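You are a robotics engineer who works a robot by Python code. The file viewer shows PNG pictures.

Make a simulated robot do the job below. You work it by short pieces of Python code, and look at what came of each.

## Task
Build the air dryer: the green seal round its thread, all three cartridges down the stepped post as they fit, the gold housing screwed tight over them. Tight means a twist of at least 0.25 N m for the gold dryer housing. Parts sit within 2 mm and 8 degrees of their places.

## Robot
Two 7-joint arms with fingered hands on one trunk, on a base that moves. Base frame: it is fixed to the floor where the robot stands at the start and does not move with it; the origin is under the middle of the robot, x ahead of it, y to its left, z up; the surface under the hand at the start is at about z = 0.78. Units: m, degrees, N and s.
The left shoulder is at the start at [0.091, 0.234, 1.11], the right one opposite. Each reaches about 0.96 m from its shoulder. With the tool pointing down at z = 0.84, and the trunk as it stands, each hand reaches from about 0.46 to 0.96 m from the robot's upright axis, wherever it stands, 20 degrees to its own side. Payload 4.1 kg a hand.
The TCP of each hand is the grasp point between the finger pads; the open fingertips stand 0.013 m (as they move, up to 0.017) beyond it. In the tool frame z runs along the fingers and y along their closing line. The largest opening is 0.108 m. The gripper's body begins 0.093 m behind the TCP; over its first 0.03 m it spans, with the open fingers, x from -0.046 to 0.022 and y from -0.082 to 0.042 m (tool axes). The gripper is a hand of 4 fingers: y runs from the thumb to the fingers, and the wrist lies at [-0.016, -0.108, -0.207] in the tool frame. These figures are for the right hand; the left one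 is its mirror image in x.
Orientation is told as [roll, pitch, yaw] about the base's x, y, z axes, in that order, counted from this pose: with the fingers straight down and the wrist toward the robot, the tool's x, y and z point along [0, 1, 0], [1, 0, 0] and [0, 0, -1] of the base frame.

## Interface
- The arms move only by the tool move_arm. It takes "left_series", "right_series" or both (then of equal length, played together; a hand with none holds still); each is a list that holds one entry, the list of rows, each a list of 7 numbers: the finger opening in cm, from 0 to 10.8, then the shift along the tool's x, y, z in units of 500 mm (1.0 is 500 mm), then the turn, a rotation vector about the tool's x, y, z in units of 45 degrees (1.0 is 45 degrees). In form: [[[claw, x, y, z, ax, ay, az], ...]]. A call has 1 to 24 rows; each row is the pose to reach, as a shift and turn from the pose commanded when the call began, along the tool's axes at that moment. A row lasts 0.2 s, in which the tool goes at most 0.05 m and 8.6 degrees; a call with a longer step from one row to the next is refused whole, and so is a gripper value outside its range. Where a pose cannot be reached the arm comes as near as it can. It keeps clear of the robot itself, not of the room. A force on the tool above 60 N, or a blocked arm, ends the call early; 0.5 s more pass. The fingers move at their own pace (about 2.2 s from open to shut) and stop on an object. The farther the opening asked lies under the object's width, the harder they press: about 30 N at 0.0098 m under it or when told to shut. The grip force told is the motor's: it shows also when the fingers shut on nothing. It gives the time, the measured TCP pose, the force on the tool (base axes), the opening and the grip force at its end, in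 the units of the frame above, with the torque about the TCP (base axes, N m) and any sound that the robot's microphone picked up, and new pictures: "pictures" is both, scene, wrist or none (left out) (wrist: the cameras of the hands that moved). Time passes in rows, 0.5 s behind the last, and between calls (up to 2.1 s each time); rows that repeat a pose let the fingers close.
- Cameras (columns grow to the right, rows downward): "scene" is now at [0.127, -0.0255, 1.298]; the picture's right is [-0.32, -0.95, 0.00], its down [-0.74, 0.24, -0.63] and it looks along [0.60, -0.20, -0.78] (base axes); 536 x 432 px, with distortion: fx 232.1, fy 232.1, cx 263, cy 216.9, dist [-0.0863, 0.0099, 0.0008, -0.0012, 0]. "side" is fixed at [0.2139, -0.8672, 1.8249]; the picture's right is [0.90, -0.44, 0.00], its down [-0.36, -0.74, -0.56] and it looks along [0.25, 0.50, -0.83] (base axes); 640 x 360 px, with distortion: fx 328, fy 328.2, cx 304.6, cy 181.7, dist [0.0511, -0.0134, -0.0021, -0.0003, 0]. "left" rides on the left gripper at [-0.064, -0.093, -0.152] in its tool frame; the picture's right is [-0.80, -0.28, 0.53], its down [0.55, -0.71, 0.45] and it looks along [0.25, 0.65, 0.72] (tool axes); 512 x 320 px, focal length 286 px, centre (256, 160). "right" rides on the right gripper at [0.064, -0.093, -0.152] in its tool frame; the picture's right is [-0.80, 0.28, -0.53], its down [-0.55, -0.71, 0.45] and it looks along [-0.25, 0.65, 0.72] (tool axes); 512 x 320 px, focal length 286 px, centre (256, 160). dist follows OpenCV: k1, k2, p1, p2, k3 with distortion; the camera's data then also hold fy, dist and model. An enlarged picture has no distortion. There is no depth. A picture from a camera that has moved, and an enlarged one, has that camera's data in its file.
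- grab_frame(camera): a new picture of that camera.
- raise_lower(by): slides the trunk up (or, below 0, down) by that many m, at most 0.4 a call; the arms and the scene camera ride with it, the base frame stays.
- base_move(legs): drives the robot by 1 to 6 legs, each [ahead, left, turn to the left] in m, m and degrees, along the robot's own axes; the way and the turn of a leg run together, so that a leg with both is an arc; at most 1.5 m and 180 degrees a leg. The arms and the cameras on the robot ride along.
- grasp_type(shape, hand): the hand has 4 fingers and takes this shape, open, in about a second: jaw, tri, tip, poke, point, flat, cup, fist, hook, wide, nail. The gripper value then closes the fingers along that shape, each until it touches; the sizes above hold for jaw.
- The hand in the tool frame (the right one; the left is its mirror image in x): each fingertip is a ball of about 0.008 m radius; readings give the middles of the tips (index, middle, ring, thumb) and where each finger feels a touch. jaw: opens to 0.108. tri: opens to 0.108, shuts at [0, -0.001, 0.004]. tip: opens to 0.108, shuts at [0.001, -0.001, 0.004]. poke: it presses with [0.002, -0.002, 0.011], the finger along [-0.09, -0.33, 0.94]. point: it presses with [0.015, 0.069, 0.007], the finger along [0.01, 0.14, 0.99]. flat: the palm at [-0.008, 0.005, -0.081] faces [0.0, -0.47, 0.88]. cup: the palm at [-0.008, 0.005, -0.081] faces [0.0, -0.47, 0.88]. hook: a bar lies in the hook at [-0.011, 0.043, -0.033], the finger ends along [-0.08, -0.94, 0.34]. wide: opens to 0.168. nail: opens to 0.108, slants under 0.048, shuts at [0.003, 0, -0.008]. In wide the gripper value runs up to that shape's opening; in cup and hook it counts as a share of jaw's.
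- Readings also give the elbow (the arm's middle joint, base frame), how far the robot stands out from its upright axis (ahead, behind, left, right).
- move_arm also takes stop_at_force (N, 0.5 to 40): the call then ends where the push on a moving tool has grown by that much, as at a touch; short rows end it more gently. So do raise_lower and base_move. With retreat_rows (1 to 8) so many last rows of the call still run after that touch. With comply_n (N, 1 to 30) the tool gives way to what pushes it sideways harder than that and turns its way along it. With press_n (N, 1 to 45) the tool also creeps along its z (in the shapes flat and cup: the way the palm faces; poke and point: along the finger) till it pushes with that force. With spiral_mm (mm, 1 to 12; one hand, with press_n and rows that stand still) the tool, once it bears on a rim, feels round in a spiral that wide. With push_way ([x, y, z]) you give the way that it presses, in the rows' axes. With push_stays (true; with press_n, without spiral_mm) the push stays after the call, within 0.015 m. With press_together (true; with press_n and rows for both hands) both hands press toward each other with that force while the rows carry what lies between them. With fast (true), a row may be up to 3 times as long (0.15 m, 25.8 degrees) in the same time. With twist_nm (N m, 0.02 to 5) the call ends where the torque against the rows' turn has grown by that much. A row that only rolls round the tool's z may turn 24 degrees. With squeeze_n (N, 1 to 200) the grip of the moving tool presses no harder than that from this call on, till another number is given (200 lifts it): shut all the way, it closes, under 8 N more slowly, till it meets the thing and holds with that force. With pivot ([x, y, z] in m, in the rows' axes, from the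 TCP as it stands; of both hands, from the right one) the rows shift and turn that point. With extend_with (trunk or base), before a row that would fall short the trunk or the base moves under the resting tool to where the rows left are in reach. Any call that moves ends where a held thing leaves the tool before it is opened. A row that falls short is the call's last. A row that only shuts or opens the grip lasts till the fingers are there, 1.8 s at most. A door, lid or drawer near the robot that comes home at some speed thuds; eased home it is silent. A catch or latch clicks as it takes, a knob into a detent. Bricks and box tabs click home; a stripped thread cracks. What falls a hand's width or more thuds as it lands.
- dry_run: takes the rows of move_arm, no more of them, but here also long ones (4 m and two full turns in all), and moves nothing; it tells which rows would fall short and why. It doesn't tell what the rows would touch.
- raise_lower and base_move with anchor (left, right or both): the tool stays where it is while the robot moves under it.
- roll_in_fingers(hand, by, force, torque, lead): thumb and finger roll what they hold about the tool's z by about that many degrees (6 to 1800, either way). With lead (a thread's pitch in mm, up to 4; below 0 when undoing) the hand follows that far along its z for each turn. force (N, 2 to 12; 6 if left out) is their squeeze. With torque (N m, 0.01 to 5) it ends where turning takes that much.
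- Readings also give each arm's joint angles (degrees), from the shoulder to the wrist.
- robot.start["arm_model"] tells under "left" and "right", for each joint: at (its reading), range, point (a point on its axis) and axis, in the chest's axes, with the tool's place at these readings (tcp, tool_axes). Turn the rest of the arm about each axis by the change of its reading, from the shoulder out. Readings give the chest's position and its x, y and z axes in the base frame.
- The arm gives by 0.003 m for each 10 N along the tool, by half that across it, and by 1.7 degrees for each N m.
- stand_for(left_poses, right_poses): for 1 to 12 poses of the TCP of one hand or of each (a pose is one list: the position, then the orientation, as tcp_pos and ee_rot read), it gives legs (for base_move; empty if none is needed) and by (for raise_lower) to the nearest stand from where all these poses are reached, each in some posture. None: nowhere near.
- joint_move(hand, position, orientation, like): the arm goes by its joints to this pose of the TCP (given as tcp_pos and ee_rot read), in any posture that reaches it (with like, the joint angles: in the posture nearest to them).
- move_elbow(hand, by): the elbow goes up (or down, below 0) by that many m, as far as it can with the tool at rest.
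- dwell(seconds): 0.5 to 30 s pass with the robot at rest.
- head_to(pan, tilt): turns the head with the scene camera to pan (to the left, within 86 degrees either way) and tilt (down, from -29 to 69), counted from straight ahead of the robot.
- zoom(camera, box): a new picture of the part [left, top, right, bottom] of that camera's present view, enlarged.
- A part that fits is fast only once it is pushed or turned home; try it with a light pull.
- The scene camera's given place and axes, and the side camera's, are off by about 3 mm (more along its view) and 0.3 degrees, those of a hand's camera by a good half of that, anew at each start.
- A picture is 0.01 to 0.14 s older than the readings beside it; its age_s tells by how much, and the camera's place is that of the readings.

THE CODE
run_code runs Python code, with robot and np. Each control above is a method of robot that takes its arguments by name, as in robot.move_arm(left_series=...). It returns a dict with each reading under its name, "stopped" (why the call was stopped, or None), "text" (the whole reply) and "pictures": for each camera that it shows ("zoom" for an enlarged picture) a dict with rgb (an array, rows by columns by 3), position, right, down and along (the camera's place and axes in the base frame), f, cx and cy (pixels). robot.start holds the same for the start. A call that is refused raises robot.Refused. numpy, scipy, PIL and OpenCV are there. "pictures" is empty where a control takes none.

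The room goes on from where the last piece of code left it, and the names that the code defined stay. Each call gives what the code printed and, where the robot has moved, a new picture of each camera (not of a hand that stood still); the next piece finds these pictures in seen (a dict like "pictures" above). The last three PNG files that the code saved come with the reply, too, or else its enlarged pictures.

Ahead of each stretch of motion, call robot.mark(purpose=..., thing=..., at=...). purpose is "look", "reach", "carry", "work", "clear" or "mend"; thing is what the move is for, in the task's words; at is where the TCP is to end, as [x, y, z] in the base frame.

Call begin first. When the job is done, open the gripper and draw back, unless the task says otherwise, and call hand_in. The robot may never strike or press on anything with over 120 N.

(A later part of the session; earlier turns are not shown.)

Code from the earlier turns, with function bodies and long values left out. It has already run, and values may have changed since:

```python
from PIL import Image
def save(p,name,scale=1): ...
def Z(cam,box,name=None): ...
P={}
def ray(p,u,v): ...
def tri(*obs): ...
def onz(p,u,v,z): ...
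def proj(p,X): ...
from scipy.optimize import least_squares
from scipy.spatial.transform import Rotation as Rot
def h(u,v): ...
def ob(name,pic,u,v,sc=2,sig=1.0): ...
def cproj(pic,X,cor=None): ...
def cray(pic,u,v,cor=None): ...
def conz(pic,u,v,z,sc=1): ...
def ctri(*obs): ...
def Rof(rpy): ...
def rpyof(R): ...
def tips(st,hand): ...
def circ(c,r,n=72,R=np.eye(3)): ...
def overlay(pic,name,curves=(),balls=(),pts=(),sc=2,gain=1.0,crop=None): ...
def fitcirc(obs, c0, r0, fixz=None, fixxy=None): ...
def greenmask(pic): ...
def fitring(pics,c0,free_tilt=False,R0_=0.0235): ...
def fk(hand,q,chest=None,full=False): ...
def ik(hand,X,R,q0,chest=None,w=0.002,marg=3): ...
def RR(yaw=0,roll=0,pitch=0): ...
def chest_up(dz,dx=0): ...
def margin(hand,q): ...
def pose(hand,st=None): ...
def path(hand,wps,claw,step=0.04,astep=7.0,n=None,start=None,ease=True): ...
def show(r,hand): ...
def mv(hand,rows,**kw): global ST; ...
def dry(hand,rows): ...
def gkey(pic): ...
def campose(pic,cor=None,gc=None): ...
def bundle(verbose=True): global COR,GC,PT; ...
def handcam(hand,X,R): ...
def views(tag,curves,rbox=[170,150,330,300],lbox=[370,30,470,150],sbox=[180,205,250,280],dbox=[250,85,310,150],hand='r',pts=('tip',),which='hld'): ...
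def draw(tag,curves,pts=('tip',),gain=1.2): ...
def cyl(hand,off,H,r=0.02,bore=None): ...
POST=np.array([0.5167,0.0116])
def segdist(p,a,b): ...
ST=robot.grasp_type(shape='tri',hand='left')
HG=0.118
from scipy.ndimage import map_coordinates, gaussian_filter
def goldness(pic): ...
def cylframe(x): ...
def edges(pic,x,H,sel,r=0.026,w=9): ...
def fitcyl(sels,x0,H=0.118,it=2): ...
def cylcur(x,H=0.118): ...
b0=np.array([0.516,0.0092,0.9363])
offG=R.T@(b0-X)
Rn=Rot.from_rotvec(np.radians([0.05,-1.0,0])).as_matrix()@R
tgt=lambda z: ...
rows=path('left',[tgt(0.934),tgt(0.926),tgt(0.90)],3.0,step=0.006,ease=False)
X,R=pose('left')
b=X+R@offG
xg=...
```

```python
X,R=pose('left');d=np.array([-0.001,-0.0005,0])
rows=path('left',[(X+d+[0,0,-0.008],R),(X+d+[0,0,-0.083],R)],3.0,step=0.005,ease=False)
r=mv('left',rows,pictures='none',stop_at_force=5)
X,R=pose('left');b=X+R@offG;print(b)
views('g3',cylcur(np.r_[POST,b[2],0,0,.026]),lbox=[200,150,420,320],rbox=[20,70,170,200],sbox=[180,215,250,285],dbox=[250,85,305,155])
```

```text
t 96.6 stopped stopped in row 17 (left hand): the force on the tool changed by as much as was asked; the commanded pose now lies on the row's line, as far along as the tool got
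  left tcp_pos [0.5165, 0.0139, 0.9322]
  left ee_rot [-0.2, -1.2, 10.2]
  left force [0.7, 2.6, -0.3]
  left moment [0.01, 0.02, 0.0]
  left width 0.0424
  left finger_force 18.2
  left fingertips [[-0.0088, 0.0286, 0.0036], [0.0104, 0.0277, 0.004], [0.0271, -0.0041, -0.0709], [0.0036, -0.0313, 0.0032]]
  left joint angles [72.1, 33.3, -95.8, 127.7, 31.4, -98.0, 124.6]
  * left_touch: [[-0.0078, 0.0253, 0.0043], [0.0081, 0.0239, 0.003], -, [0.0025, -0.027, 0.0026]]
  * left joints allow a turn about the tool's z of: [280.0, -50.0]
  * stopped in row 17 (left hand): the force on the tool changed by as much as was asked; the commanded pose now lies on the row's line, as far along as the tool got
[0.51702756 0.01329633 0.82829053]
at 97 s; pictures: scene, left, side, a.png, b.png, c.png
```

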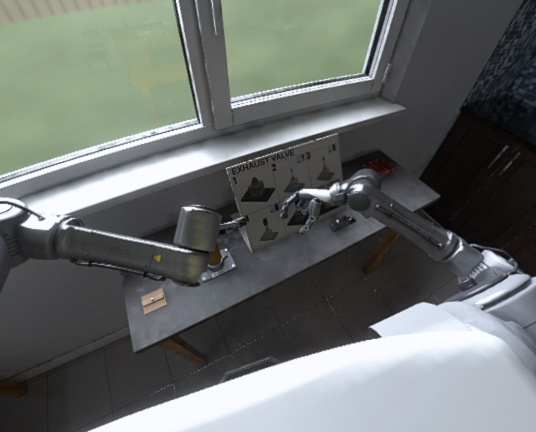

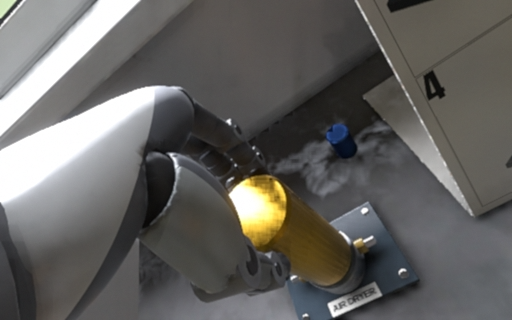

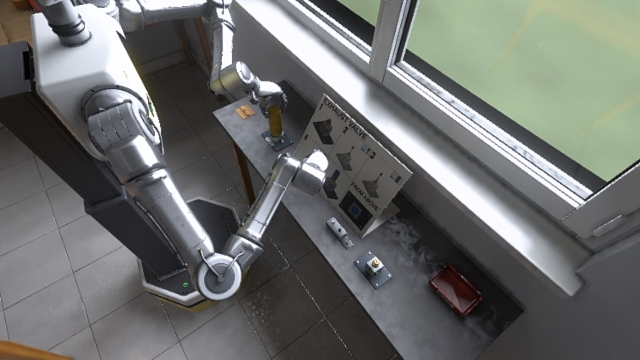

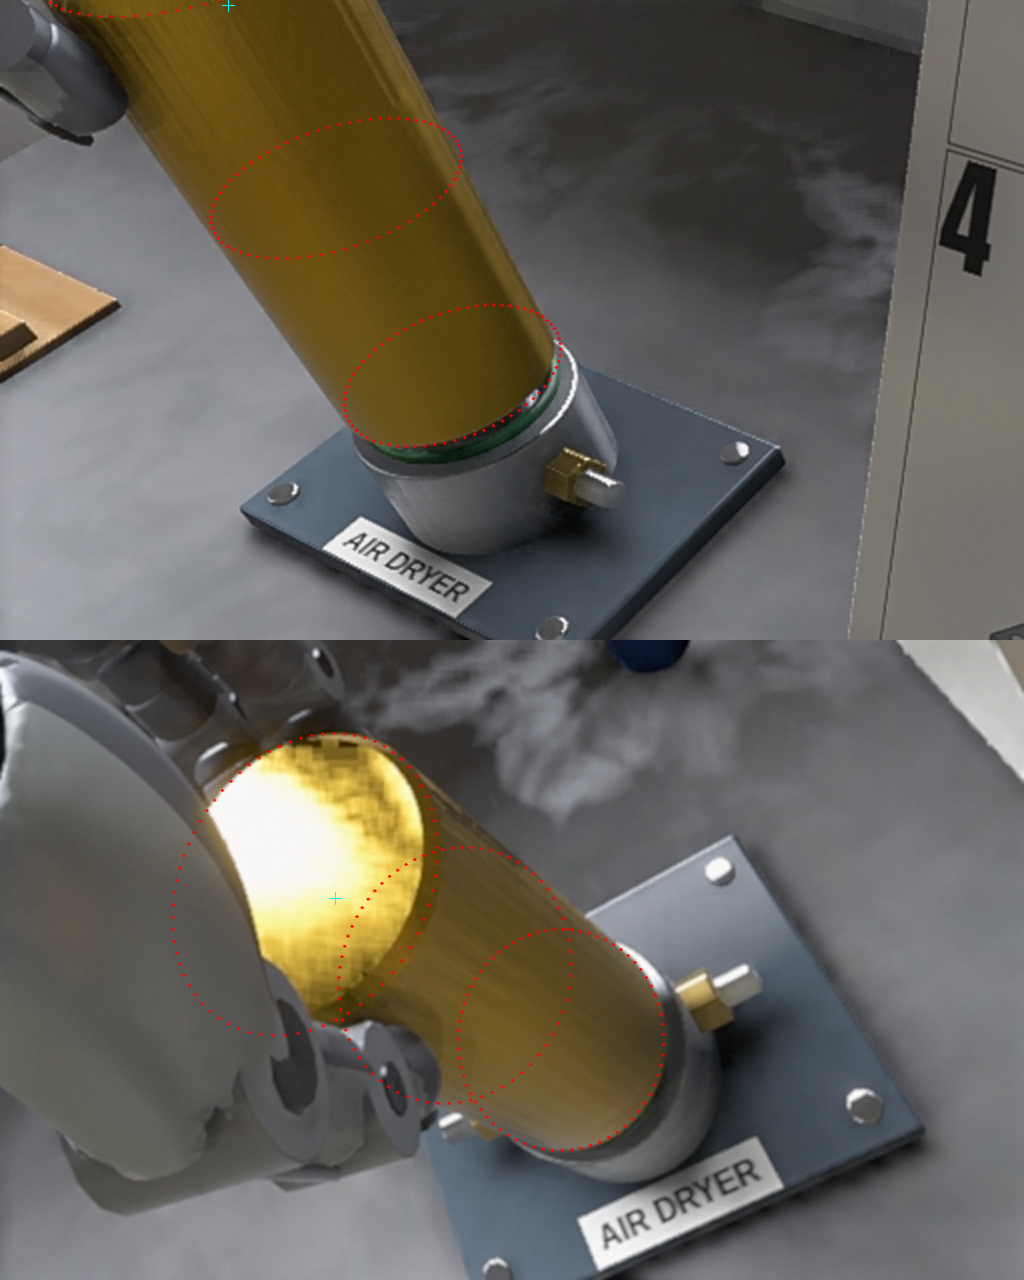

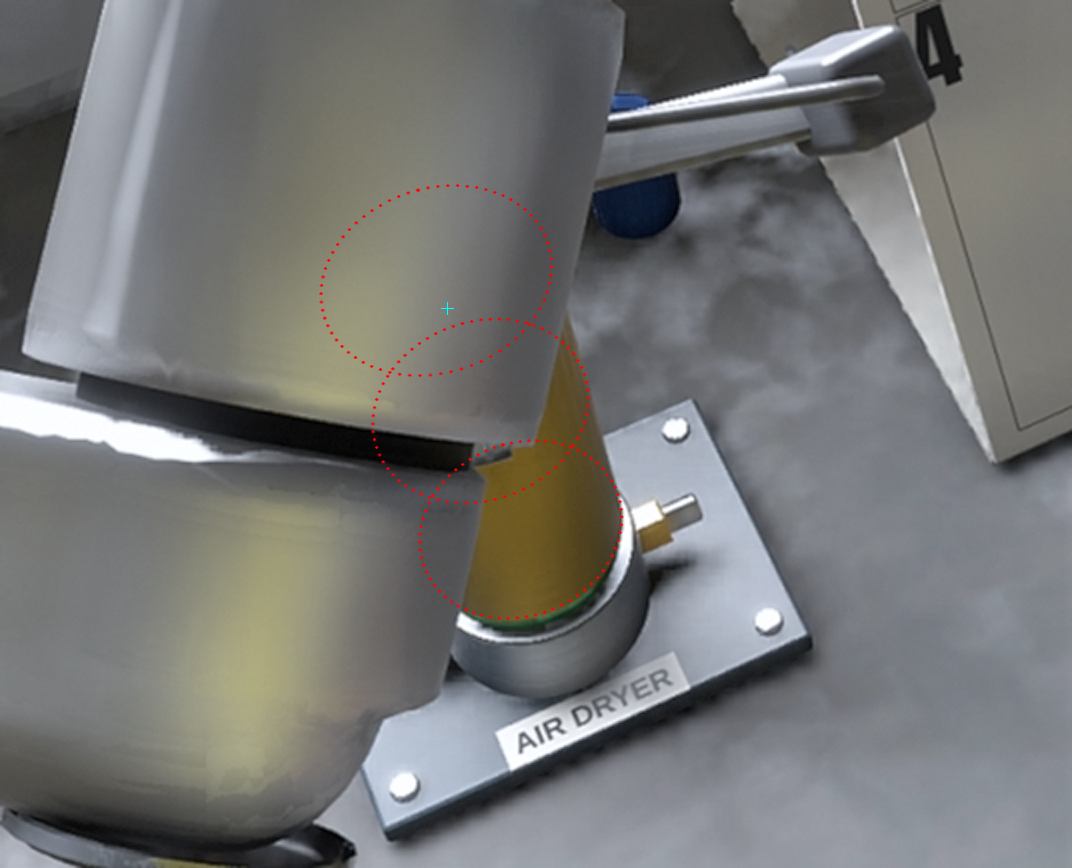

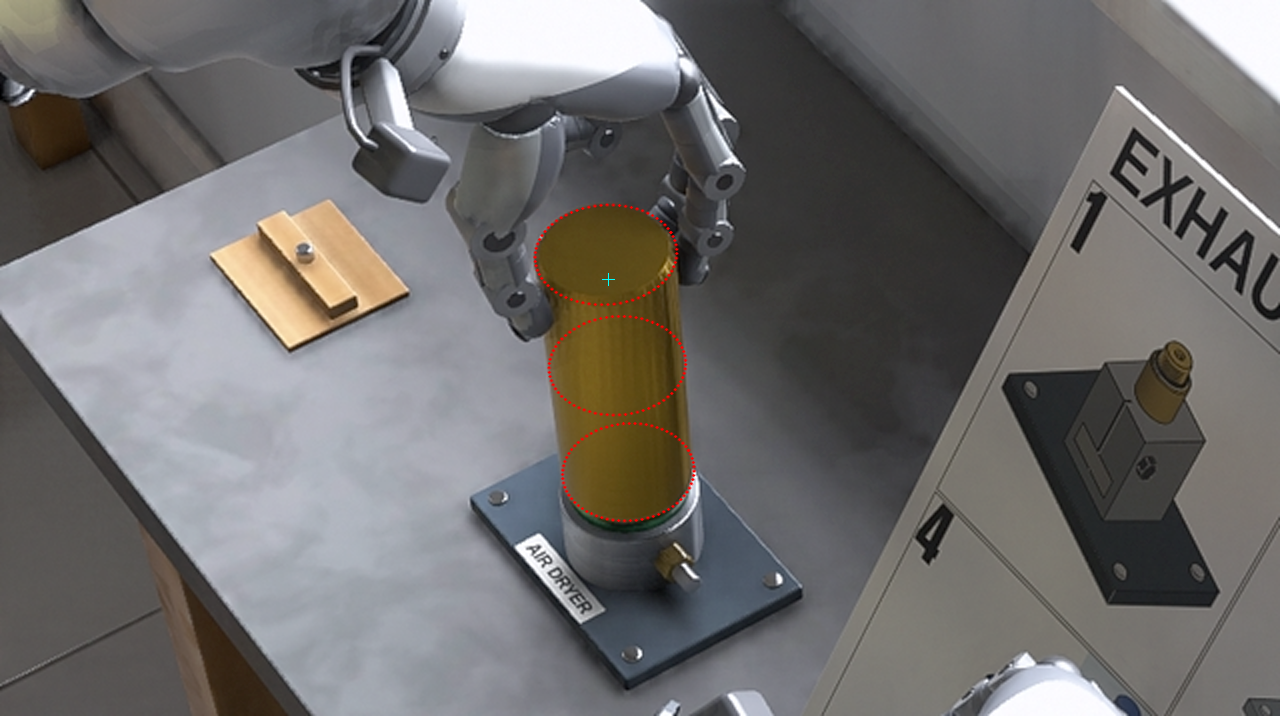

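```python
def turnrows(hand,deg,claw,step=8.3,piv=np.array([-0.0002,-0.0003,0])):
    X,R=pose(hand);ax=R.T@np.array([0,0,-1.0]);n=int(np.ceil(abs(deg)/step));rows=[]
    for i in range(1,n+1):
        a=deg*i/n;Q=Rot.from_rotvec(ax*np.radians(a)).as_matrix()
        rows.append([claw]+[round(float(v),6) for v in list((piv-Q@piv)/0.5)+list(ax*a/45)])
    return rows
for dg in (130,150,170):
    dry('left',turnrows('left',dg,3.0))
ch=(np.array(ST['chest position']),np.array(ST['chest axes']).T);q=ST['left_joint angles']
for yaw in range(0,-171,-20):
    q,e,a=ik('left',np.r_[POST,.93],RR(yaw),q,ch);_,_,pts,_=fk('left',q,ch,True);print(yaw,q,e,'elbow',pts[3].round(2),'wrist',pts[5].round(2))
```

```text
16 rows: every row is in reach
left fingertips at the last pose, as now bent (base frame): [[0.493, -0.009, 0.929], [0.511, -0.018, 0.929], [0.543, 0.003, 1.003], [0.534, 0.037, 0.928]]
19 rows: every row is in reach
left fingertips at the last pose, as now bent (base frame): [[0.487, 0.001, 0.929], [0.501, -0.014, 0.929], [0.538, -0.005, 1.003], [0.541, 0.029, 0.928]]
21 rows: every row is in reach
left fingertips at the last pose, as now bent (base frame): [[0.485, 0.011, 0.929], [0.493, -0.007, 0.929], [0.53, -0.012, 1.003], [0.546, 0.02, 0.928]]
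0 [ 72.8  36.  -97.6 127.7  28.9 -88.9 116.2] 0.0 elbow [0.45 0.36 1.21] wrist [0.41 0.03 1.14]
-20 [  74.2   41.7 -100.8  128.2   23.7  -71.7  100.6] 0.0 elbow [0.44 0.39 1.23] wrist [0.42 0.06 1.14]
-40 [  76.8   46.2 -104.   126.5   23.1  -52.7   84.4] 0.0 elbow [0.43 0.41 1.25] wrist [0.44 0.09 1.14]
-60 [  82.9   48.  -110.4  122.8   27.2  -32.4   67.9] 0.0 elbow [0.43 0.41 1.29] wrist [0.48 0.11 1.14]
-80 [  94.4   44.7 -123.9  116.6   30.2   -9.2   56.4] 0.0 elbow [0.45 0.38 1.35] wrist [0.51 0.12 1.14]
-100 [ 102.8   37.5 -135.8  107.7   25.    13.4   51.9] 0.0 elbow [0.46 0.32 1.39] wrist [0.55 0.11 1.14]
-120 [ 105.9   30.9 -141.5   98.1   17.6   31.8   46.7] 0.0 elbow [0.46 0.28 1.4 ] wrist [0.58 0.1  1.14]
-140 [ 106.8   24.8 -144.    88.9   10.4   46.8   39.7] 0.0 elbow [0.47 0.24 1.39] wrist [0.61 0.07 1.14]
-160 [ 106.6   19.8 -144.    80.5    1.4   59.1   32.2] 0.0 elbow [0.47 0.21 1.38] wrist [0.62 0.03 1.14]
at 97 s; pictures: scene, side
```

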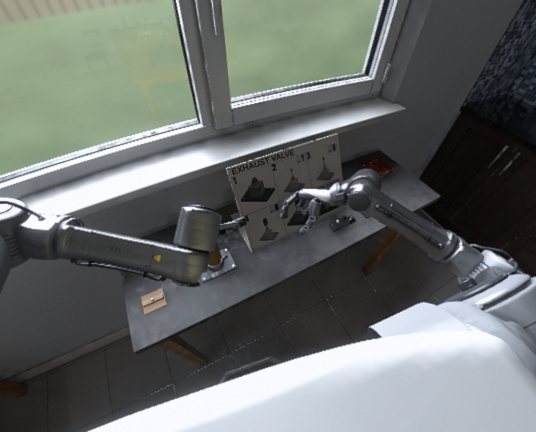

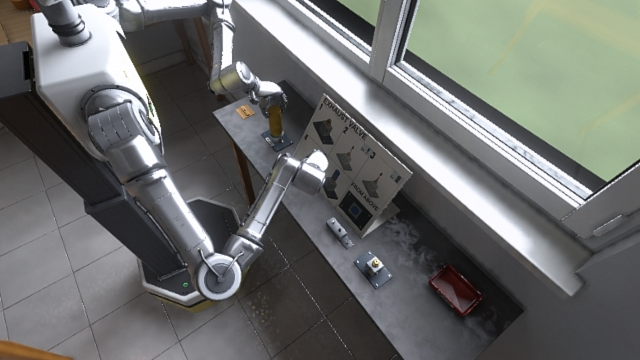

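```python
robot.mark(purpose='work',thing='gold housing',at=[0.517,0.012,0.93])
r=mv('left',turnrows('left',140,3.0),pictures='none',press_n=4,twist_nm=0.25)
X,R=pose('left');b=X+R@offG;print(b)
views('g4',cylcur(np.r_[POST,0.8283,0,0,.026]),lbox=[200,150,420,320],rbox=[20,70,170,200],sbox=[180,215,250,285],dbox=[250,85,305,155])
```

```text
t 100.5 stopped None
  left tcp_pos [0.5174, 0.0109, 0.9321]
  left ee_rot [-0.1, -1.2, -129.9]
  left force [3.3, -2.6, 0.4]
  left moment [-0.01, -0.03, 0.02]
  left width 0.0425
  left finger_force 18.3
  left fingertips [[-0.0099, 0.0274, 0.0044], [0.0086, 0.0283, 0.0039], [0.0271, -0.0041, -0.0709], [0.003, -0.0319, 0.0032]]
  left joint angles [109.5, 25.6, -147.7, 95.7, 23.9, 40.9, 35.3]
  * left_touch: [[-0.0075, 0.0239, 0.0035], [0.0071, 0.0229, 0.0037], -, [0.0038, -0.0268, 0.0026]]
  * left joints allow a turn about the tool's z of: [150.0, -190.0]
[0.51674714 0.01090838 0.82818949]
at 100 s; pictures: scene, left, side, a.png, b.png, c.png
```

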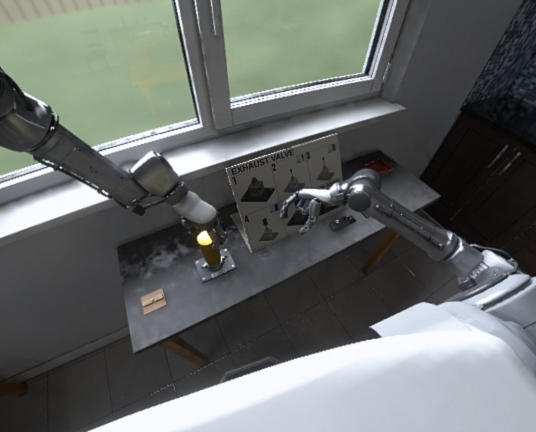

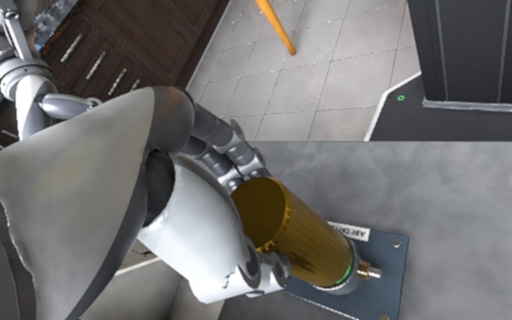

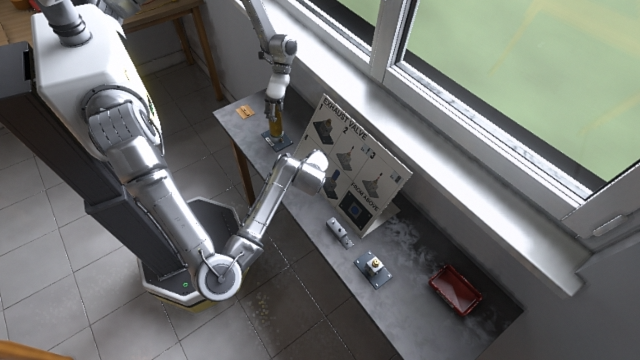

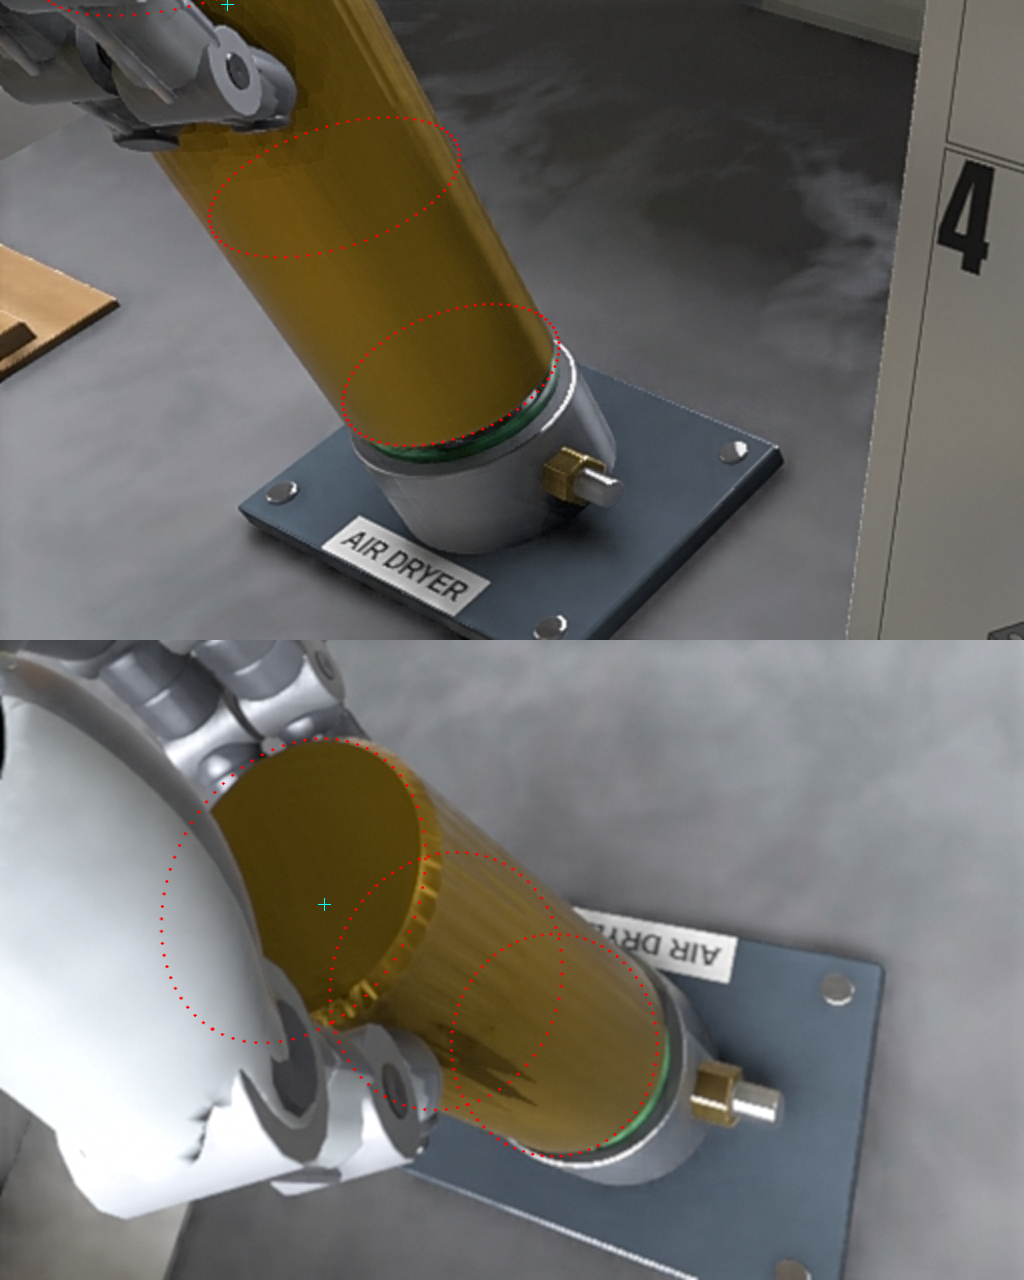

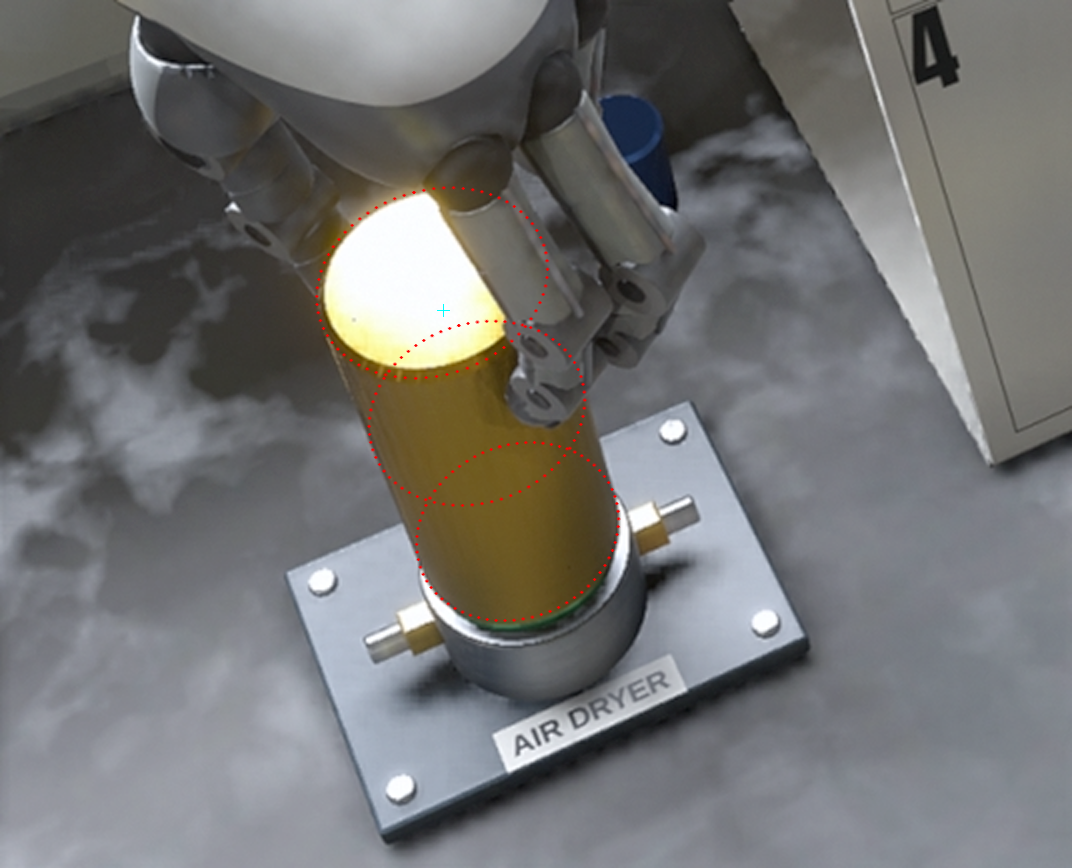

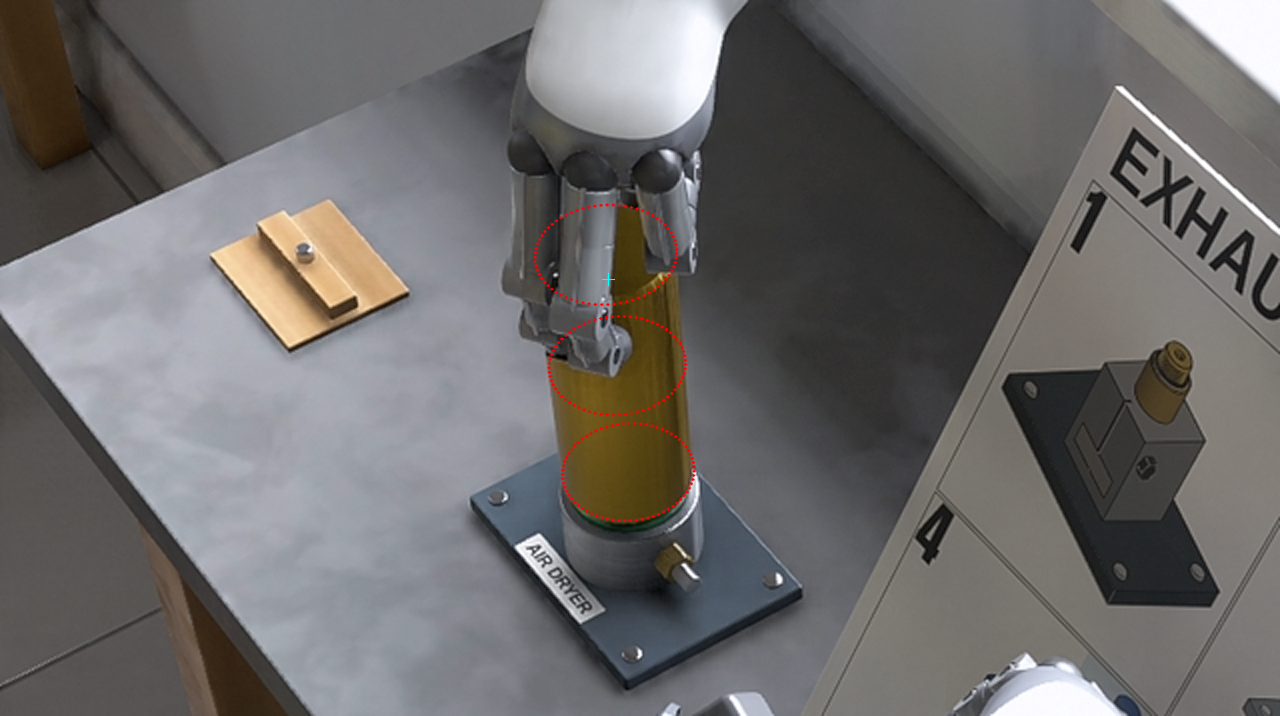

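```python
def rimz(pic,z0=0.828,r=0.026):
    E=edges(pic,np.r_[POST,z0,0,0,r],0.118,{'rim':1},w=7);zs=[]
    for k,q in E:
        o,d=cray(pic,*q);a=d[:2]@d[:2];bb=2*d[:2]@(o[:2]-POST);c=(o[:2]-POST)@(o[:2]-POST)-r*r;D=bb*bb-4*a*c
        if D>0: zs.append((o+d*(-bb-np.sqrt(D))/(2*a))[2])
    zs=np.array(zs);return round(float(np.median(zs[len(zs)//4:-len(zs)//4])),4),len(zs)
for p in ['rg3','rg4','dg3','dg4','sg3','sg4']: print(p,rimz(p))
a=np.concatenate([np.asarray(P[k]['rgb'])[130:290,140:340] for k in ['rg3','rg4']],1)
b=np.concatenate([np.asarray(P[k]['rgb'])[220:300,265:365] for k in ['dg3','dg4']],1)
im=Image.new('RGB',(1600,1280));im.paste(Image.fromarray(a).resize((1600,640),Image.BICUBIC),(0,0));im.paste(Image.fromarray(b).resize((1600,640),Image.BICUBIC),(0,640));im.save('a.png')
print(r['text'])
```

```text
rg3 (0.8291, 23)
rg4 (0.8284, 23)
dg3 (0.8277, 24)
dg4 (0.8274, 24)
sg3 (0.8267, 19)
sg4 (0.8259, 22)
time: 100.5
left_tcp_pos: [0.5174, 0.0109, 0.9321]
left_ee_rot: [-0.1, -1.2, -129.9]
left_force: [3.3, -2.6, 0.4]
left_moment: [-0.01, -0.03, 0.02]
left_width: 0.0425
left_finger_force: 18.3
left_shape: tri
left_fingertips: [[-0.0099, 0.0274, 0.0044], [0.0086, 0.0283, 0.0039], [0.0271, -0.0041, -0.0709], [0.003, -0.0319, 0.0032]]
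left_touch: [[-0.0075, 0.0239, 0.0035], [0.0071, 0.0229, 0.0037], -, [0.0038, -0.0268, 0.0026]]
left_joint angles: [109.5, 25.6, -147.7, 95.7, 23.9, 40.9, 35.3]
left_elbow: [0.4607, 0.2391, 1.4116]
right_tcp_pos: [0.5089, -0.25, 0.9155]
right_ee_rot: [35.2, -0.1, 20.1]
right_force: [-0.4, 0.3, 0.4]
right_moment: [0.0, 0.01, 0.0]
right_width: 0.062
right_finger_force: 0.1
right_shape: tri
right_fingertips: [[0.009, 0.0375, 0.0055], [-0.01, 0.0377, 0.005], [-0.027, -0.0074, -0.0603], [-0.0039, -0.039, 0.0029]]
right_joint angles: [6.0, 54.9, -16.7, 122.9, 73.2, -54.7, 26.1]
right_elbow: [0.1314, -0.5477, 1.0505]
left joints allow a turn about the tool's z of: [150.0, -190.0]
trunk travel left (down, up): [-0.781, 0.159]
robot x, y, heading: [-0.004, 0.0004, 0.0]
stands out: [0.66, 0.289, 0.306, 0.633]
chest position: [0.0045, -0.0032, 1.2751]
chest axes: [[1.0, 0.0, -0.004], [0.0, 1.0, 0.0019], [0.004, -0.0019, 1.0]]
head pan, tilt: [-18.4, 50.8]
at 100 s; pictures: a.png
```

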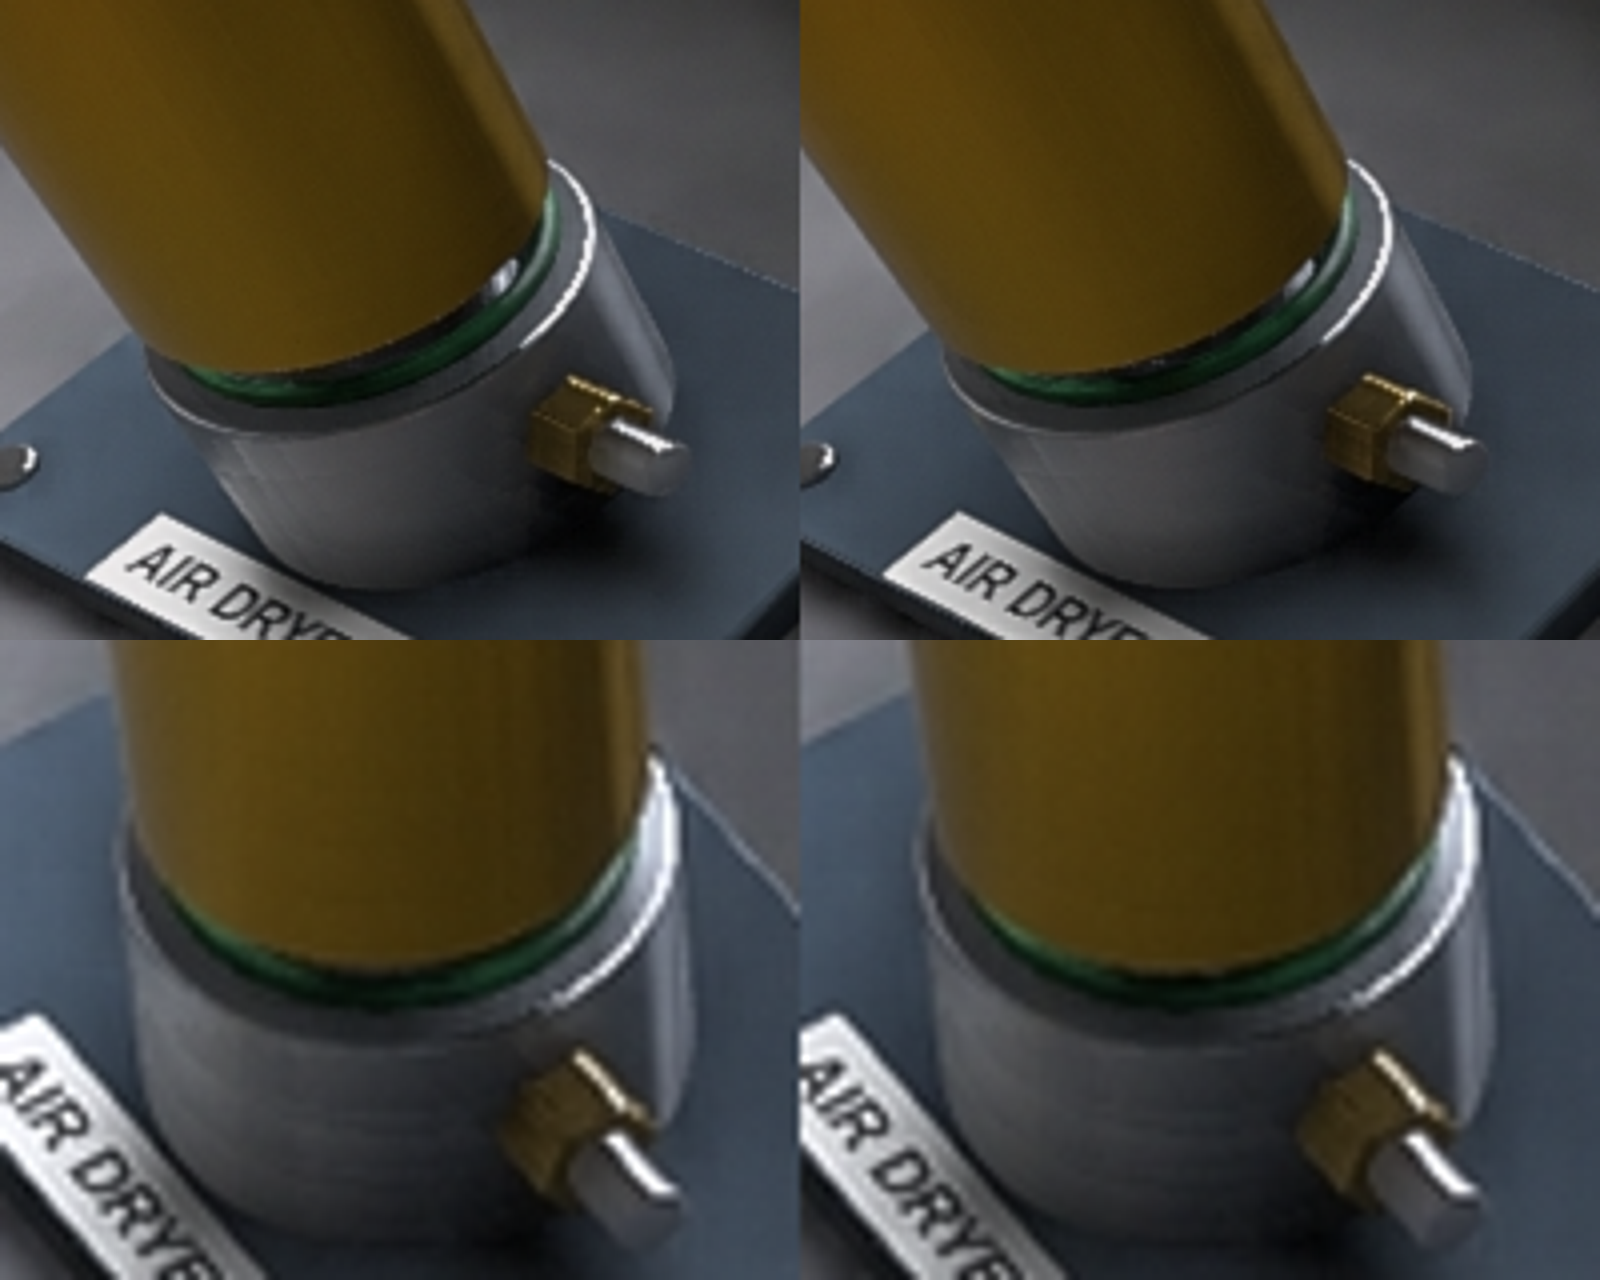

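```python
def backrows(yaw_to,z,step=19,xy=None):
    X,R=pose('left');y0=ST['left_ee_rot'][2]
    xy=POST if xy is None else xy
    sh=list(R.T@(np.r_[xy,z]-X)/0.5)
    n=int(np.ceil(abs(yaw_to-y0)/step))+1;w=np.ones(n);w[0]=w[-1]=0.5;u=np.r_[0,np.cumsum(w)/w.sum()]
    rows=[[7.0,0,0,0,0,0,0]]
    for a in u:
        rv=np.degrees(Rot.from_matrix(R.T@RR(y0+(yaw_to-y0)*a)).as_rotvec())/45
        rows.append([7.0]+[float(v) for v in sh]+[float(v) for v in rv])
    return rows
def rollrows(deg,claw=3.0,step=12):
    n=int(np.ceil(deg/step));return [[claw,0,0,0,0,0,deg*i/n/45] for i in range(1,n+1)]
rows=backrows(22,0.9305);dry('left',rows)
r=mv('left',rows,pictures='none')
r=mv('left',[[3.0,0,0,0,0,0,0]],squeeze_n=18,pictures='none')
r=mv('left',rollrows(155),pictures='none',press_n=4,twist_nm=0.2)
TOT=140+22-ST['left_ee_rot'][2]
def rimcheck(tag):
    P['r'+tag]=Z('right',[20,70,170,200]);P['d'+tag]=Z('side',[250,85,305,155])
    print('rim',rimz('r'+tag,ZR),rimz('d'+tag,ZR))
    a=np.asarray(P['r'+tag]['rgb'])[130:290,140:340];b=np.asarray(P['d'+tag]['rgb'])[220:300,265:365]
    im=Image.new('RGB',(1600,640));im.paste(Image.fromarray(a).resize((800,640),Image.BICUBIC),(0,0));im.paste(Image.fromarray(b).resize((800,640),Image.BICUBIC),(800,0));im.save('a.png')
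ZR=0.827;rimcheck('g5');print('total',TOT)
```

```text
11 rows: every row is in reach
left fingertips at the last pose, as now bent (base frame): [[0.545, 0.014, 0.924], [0.537, 0.031, 0.924], [0.501, 0.036, 1.0], [0.484, 0.003, 0.926]]
t 104.6 stopped None
  left tcp_pos [0.5156, 0.0127, 0.9301]
  left ee_rot [-0.1, 0.1, 22.0]
  left force [0.1, -0.2, 0.1]
  left moment [0.0, -0.03, 0.03]
  left width 0.0695
  left finger_force 0.0
  left fingertips [[-0.0097, 0.0421, 0.0036], [0.0089, 0.0427, 0.0042], [0.0274, -0.0084, -0.0606], [0.0048, -0.0434, 0.0021]]
  left joint angles [75.7, 30.5, -97.4, 125.7, 40.3, -101.2, 137.6]
  * left joints allow a turn about the tool's z of: [300.0, -40.0]
t 106.1 stopped None
  left tcp_pos [0.5148, 0.0126, 0.9285]
  left ee_rot [0.2, 0.0, 21.7]
  left force [0.2, 1.0, 0.3]
  left moment [-0.02, -0.03, 0.0]
  left width 0.044
  left finger_force 18.2
  left fingertips [[-0.0099, 0.0303, 0.0037], [0.0085, 0.0302, 0.0032], [0.0272, -0.0086, -0.0665], [0.0024, -0.0317, 0.0024]]
  left joint angles [75.7, 30.3, -97.5, 125.5, 40.3, -101.2, 137.4]
  * left_mean force: [0.53, 0.38, 0.18]
  * left_touch: [[-0.0078, 0.0252, 0.0038], [0.0061, 0.0251, 0.0042], -, [0.0027, -0.0253, 0.0032]]
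  * right_mean force: [-0.13, -0.01, -0.02]
  * left joints allow a turn about the tool's z of: [300.0, -40.0]
t 109.2 stopped None
  left tcp_pos [0.5161, 0.0112, 0.9279]
  left ee_rot [0.2, -0.4, -133.0]
  left force [5.8, -4.7, 3.2]
  left moment [-0.01, -0.09, 0.06]
  left width 0.0422
  left finger_force 17.7
  left fingertips [[-0.0096, 0.0299, 0.0037], [0.0101, 0.0288, 0.0031], [0.0276, -0.0043, -0.0709], [0.0025, -0.0325, 0.0038]]
  left joint angles [108.9, 24.8, -147.5, 94.3, 21.1, 41.5, 35.2]
  * left_touch: [[-0.0071, 0.0239, 0.0041], [0.0079, 0.0237, 0.0042], -, [0.0028, -0.0262, 0.0032]]
  * left joints allow a turn about the tool's z of: [140.0, -190.0]
rim (0.828, 23) (0.8267, 24)
total 295.0
at 109 s; pictures: scene, left, side, a.png
```

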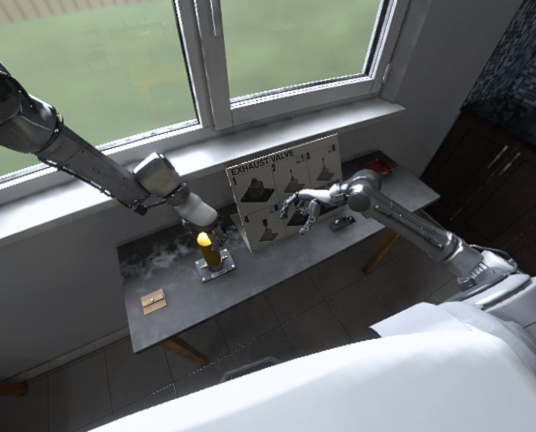

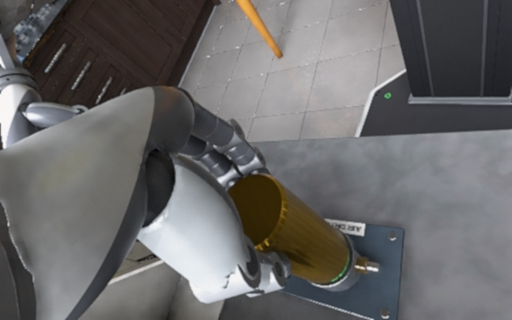

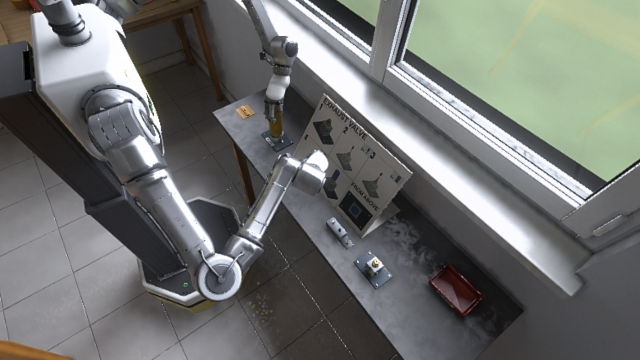

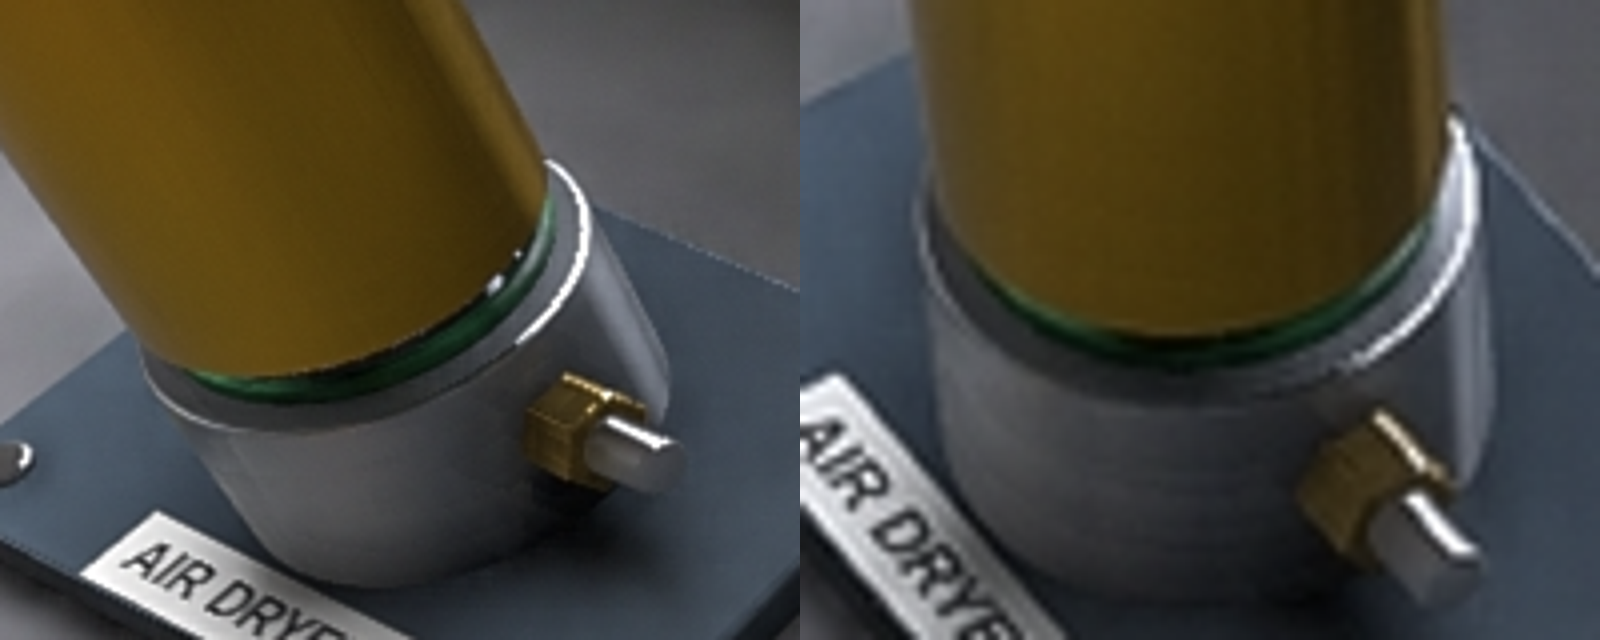

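```python
def brief(r): print(r['time'],r['stopped'],r['left_tcp_pos'],r['left_ee_rot'],'F',r['left_force'],'M',r['left_moment'],'w',r['left_width'],r['left_finger_force'],[l for l in r['text'].split('\n') if 'sound' in l.lower() or 'heard' in l.lower() or 'click' in l.lower() or 'crack' in l.lower()])
def mq(rows,**kw):
    global ST
    ST=robot.move_arm(left_series=[rows],**kw);brief(ST);return ST
def stroke(dxy=(0,0),dz=0.0005,deg=157,tw=0.2,yaw0=22):
    global TOT
    X,R=pose('left')
    mq(backrows(yaw0,X[2]+dz,xy=X[:2]+dxy),pictures='none')
    mq([[3.0,0,0,0,0,0,0]],squeeze_n=18,pictures='none');y=ST['left_ee_rot'][2]
    r=mq(rollrows(deg),pictures='none',press_n=3,twist_nm=tw)
    TOT+=y-ST['left_ee_rot'][2];print('total',TOT)
    return r['stopped']
s=stroke((0.001,-0.0008))
if not s and np.hypot(*ST['left_force'][:2])<8: s=stroke()
ZR=0.826;rimcheck('g6')
```

```text
113.9 None [0.5149, 0.0116, 0.9262] [0.3, 0.0, 22.2] F [-0.7, 0.0, 0.6] M [0.02, -0.04, 0.01] w 0.0711 0.0 []
115.4 None [0.515, 0.0115, 0.9257] [0.5, -0.1, 22.1] F [0.5, 1.0, -0.4] M [0.0, 0.01, 0.04] w 0.0443 18.2 []
118.8 None [0.5174, 0.0117, 0.9255] [-0.4, 0.2, -134.8] F [1.7, -0.7, 4.0] M [0.0, -0.02, 0.03] w 0.0431 17.9 []
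total 451.9
123.2 None [0.5175, 0.0115, 0.9259] [-0.3, -0.1, 22.0] F [0.0, 0.3, 0.4] M [-0.01, -0.01, 0.01] w 0.07 0.0 []
124.7 None [0.5162, 0.0114, 0.9243] [-0.1, -0.2, 21.9] F [2.0, -0.5, 0.1] M [0.01, -0.02, 0.06] w 0.0445 17.7 []
128.0 None [0.5162, 0.0117, 0.9232] [-0.1, -0.3, -135.3] F [1.2, 0.1, 2.0] M [0.01, 0.02, 0.04] w 0.0423 17.6 []
total 609.1
rim (0.8265, 23) (0.8254, 24)
at 128 s; pictures: scene, left, side, a.png
```

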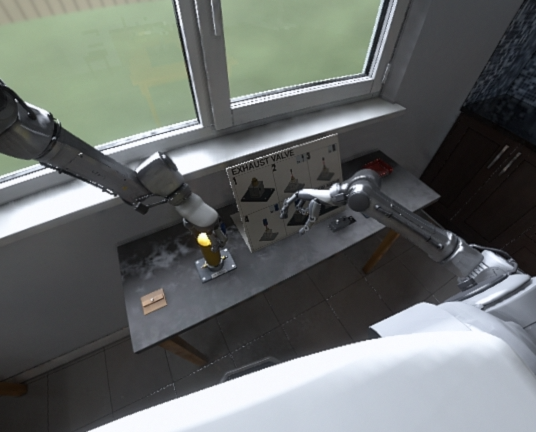

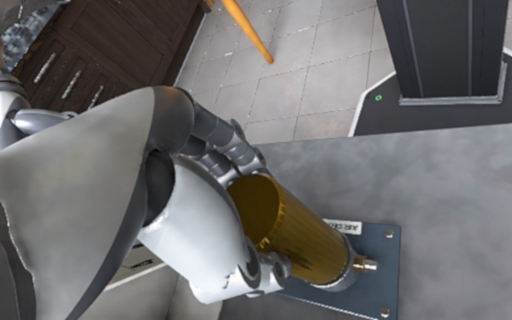

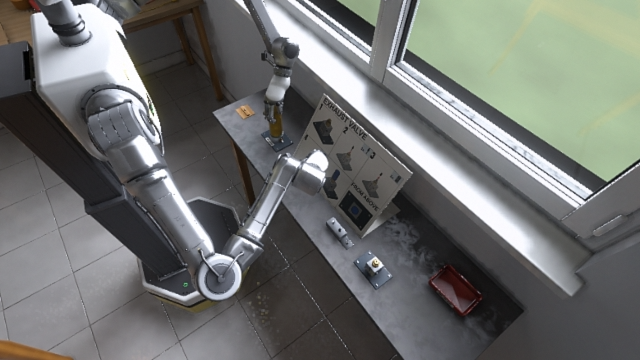

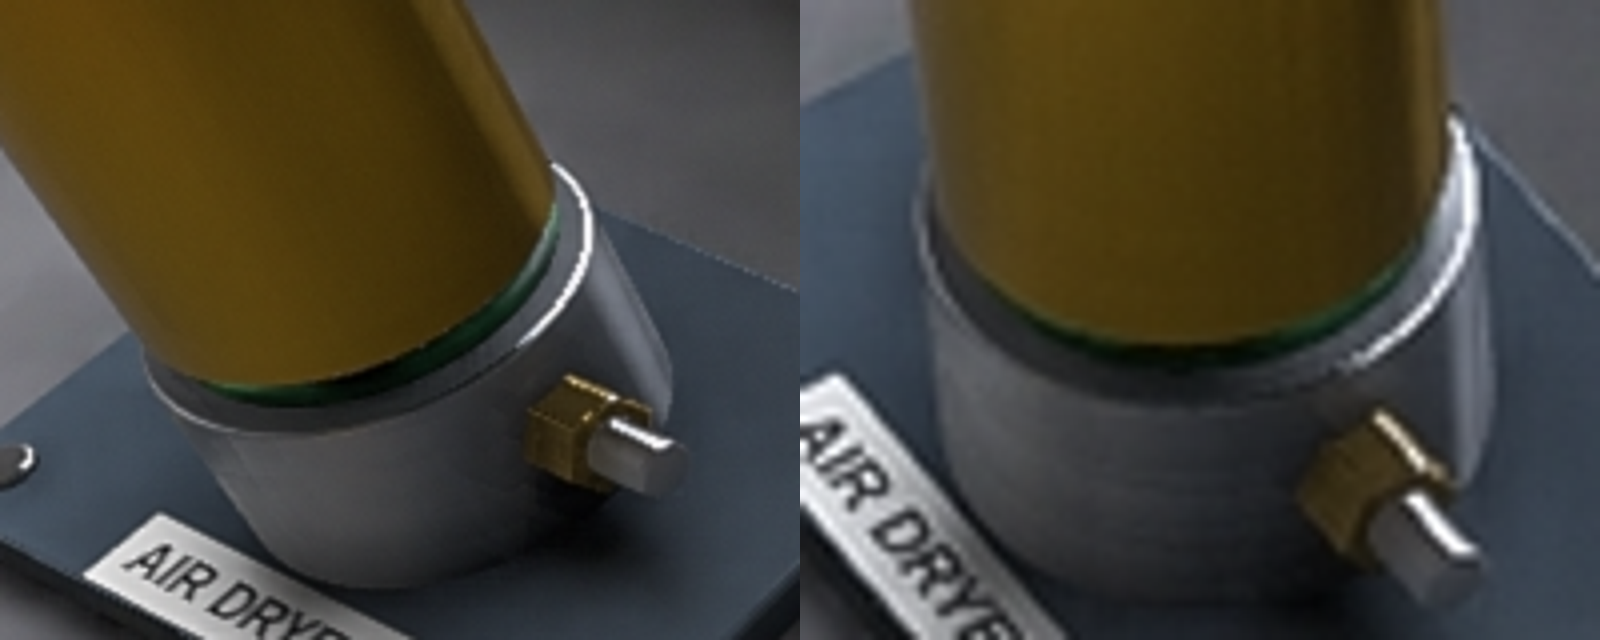

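```python
s=stroke((0.0002,0),dz=0.005)
for i in range(2):
    if s or np.hypot(*ST['left_force'][:2])>8 or ST['left_moment'][2]>0.12: break
    s=stroke(np.array(ST['left_force'][:2])*0.00012,dz=0.0015)
ZR=0.824;rimcheck('g7')
```

```text
132.1 None [0.5165, 0.0113, 0.9268] [-0.1, -0.4, 22.5] F [0.1, 0.1, -0.4] M [-0.01, -0.02, 0.02] w 0.0689 0.0 []
133.6 None [0.5165, 0.0116, 0.9264] [0.0, -0.5, 22.4] F [0.7, 0.9, -0.3] M [0.01, -0.03, 0.02] w 0.0435 17.9 []
136.8 None [0.5163, 0.0121, 0.9267] [0.3, -0.1, -135.0] F [3.2, -1.1, 1.0] M [0.0, 0.0, 0.06] w 0.0421 18.1 []
total 766.5
140.7 None [0.5163, 0.0107, 0.9266] [0.1, -0.2, 22.4] F [0.4, 1.0, -1.1] M [0.01, -0.01, 0.02] w 0.07 0.1 []
142.2 None [0.5164, 0.0106, 0.9264] [0.2, -0.3, 22.2] F [0.0, 0.5, -0.3] M [0.04, 0.01, 0.07] w 0.0442 18.0 []
145.5 None [0.5156, 0.0125, 0.9261] [-0.1, 0.4, -135.0] F [0.5, 0.1, 3.1] M [-0.11, 0.08, 0.06] w 0.0419 17.8 []
total 923.7
149.3 None [0.5167, 0.0109, 0.9262] [-0.4, 0.2, 22.2] F [0.1, -0.2, -0.1] M [-0.02, -0.02, -0.01] w 0.0692 0.1 []
150.9 None [0.5156, 0.0113, 0.925] [0.1, -0.2, 22.3] F [0.9, 2.0, 0.5] M [0.0, -0.04, 0.06] w 0.0433 17.7 []
154.2 None [0.5157, 0.011, 0.9248] [0.2, 0.0, -134.8] F [4.1, -1.8, 0.4] M [-0.01, -0.01, 0.06] w 0.0422 18.6 []
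total 1080.8000000000002
rim (0.8246, 23) (0.8231, 24)
at 154 s; pictures: scene, side, a.png
```

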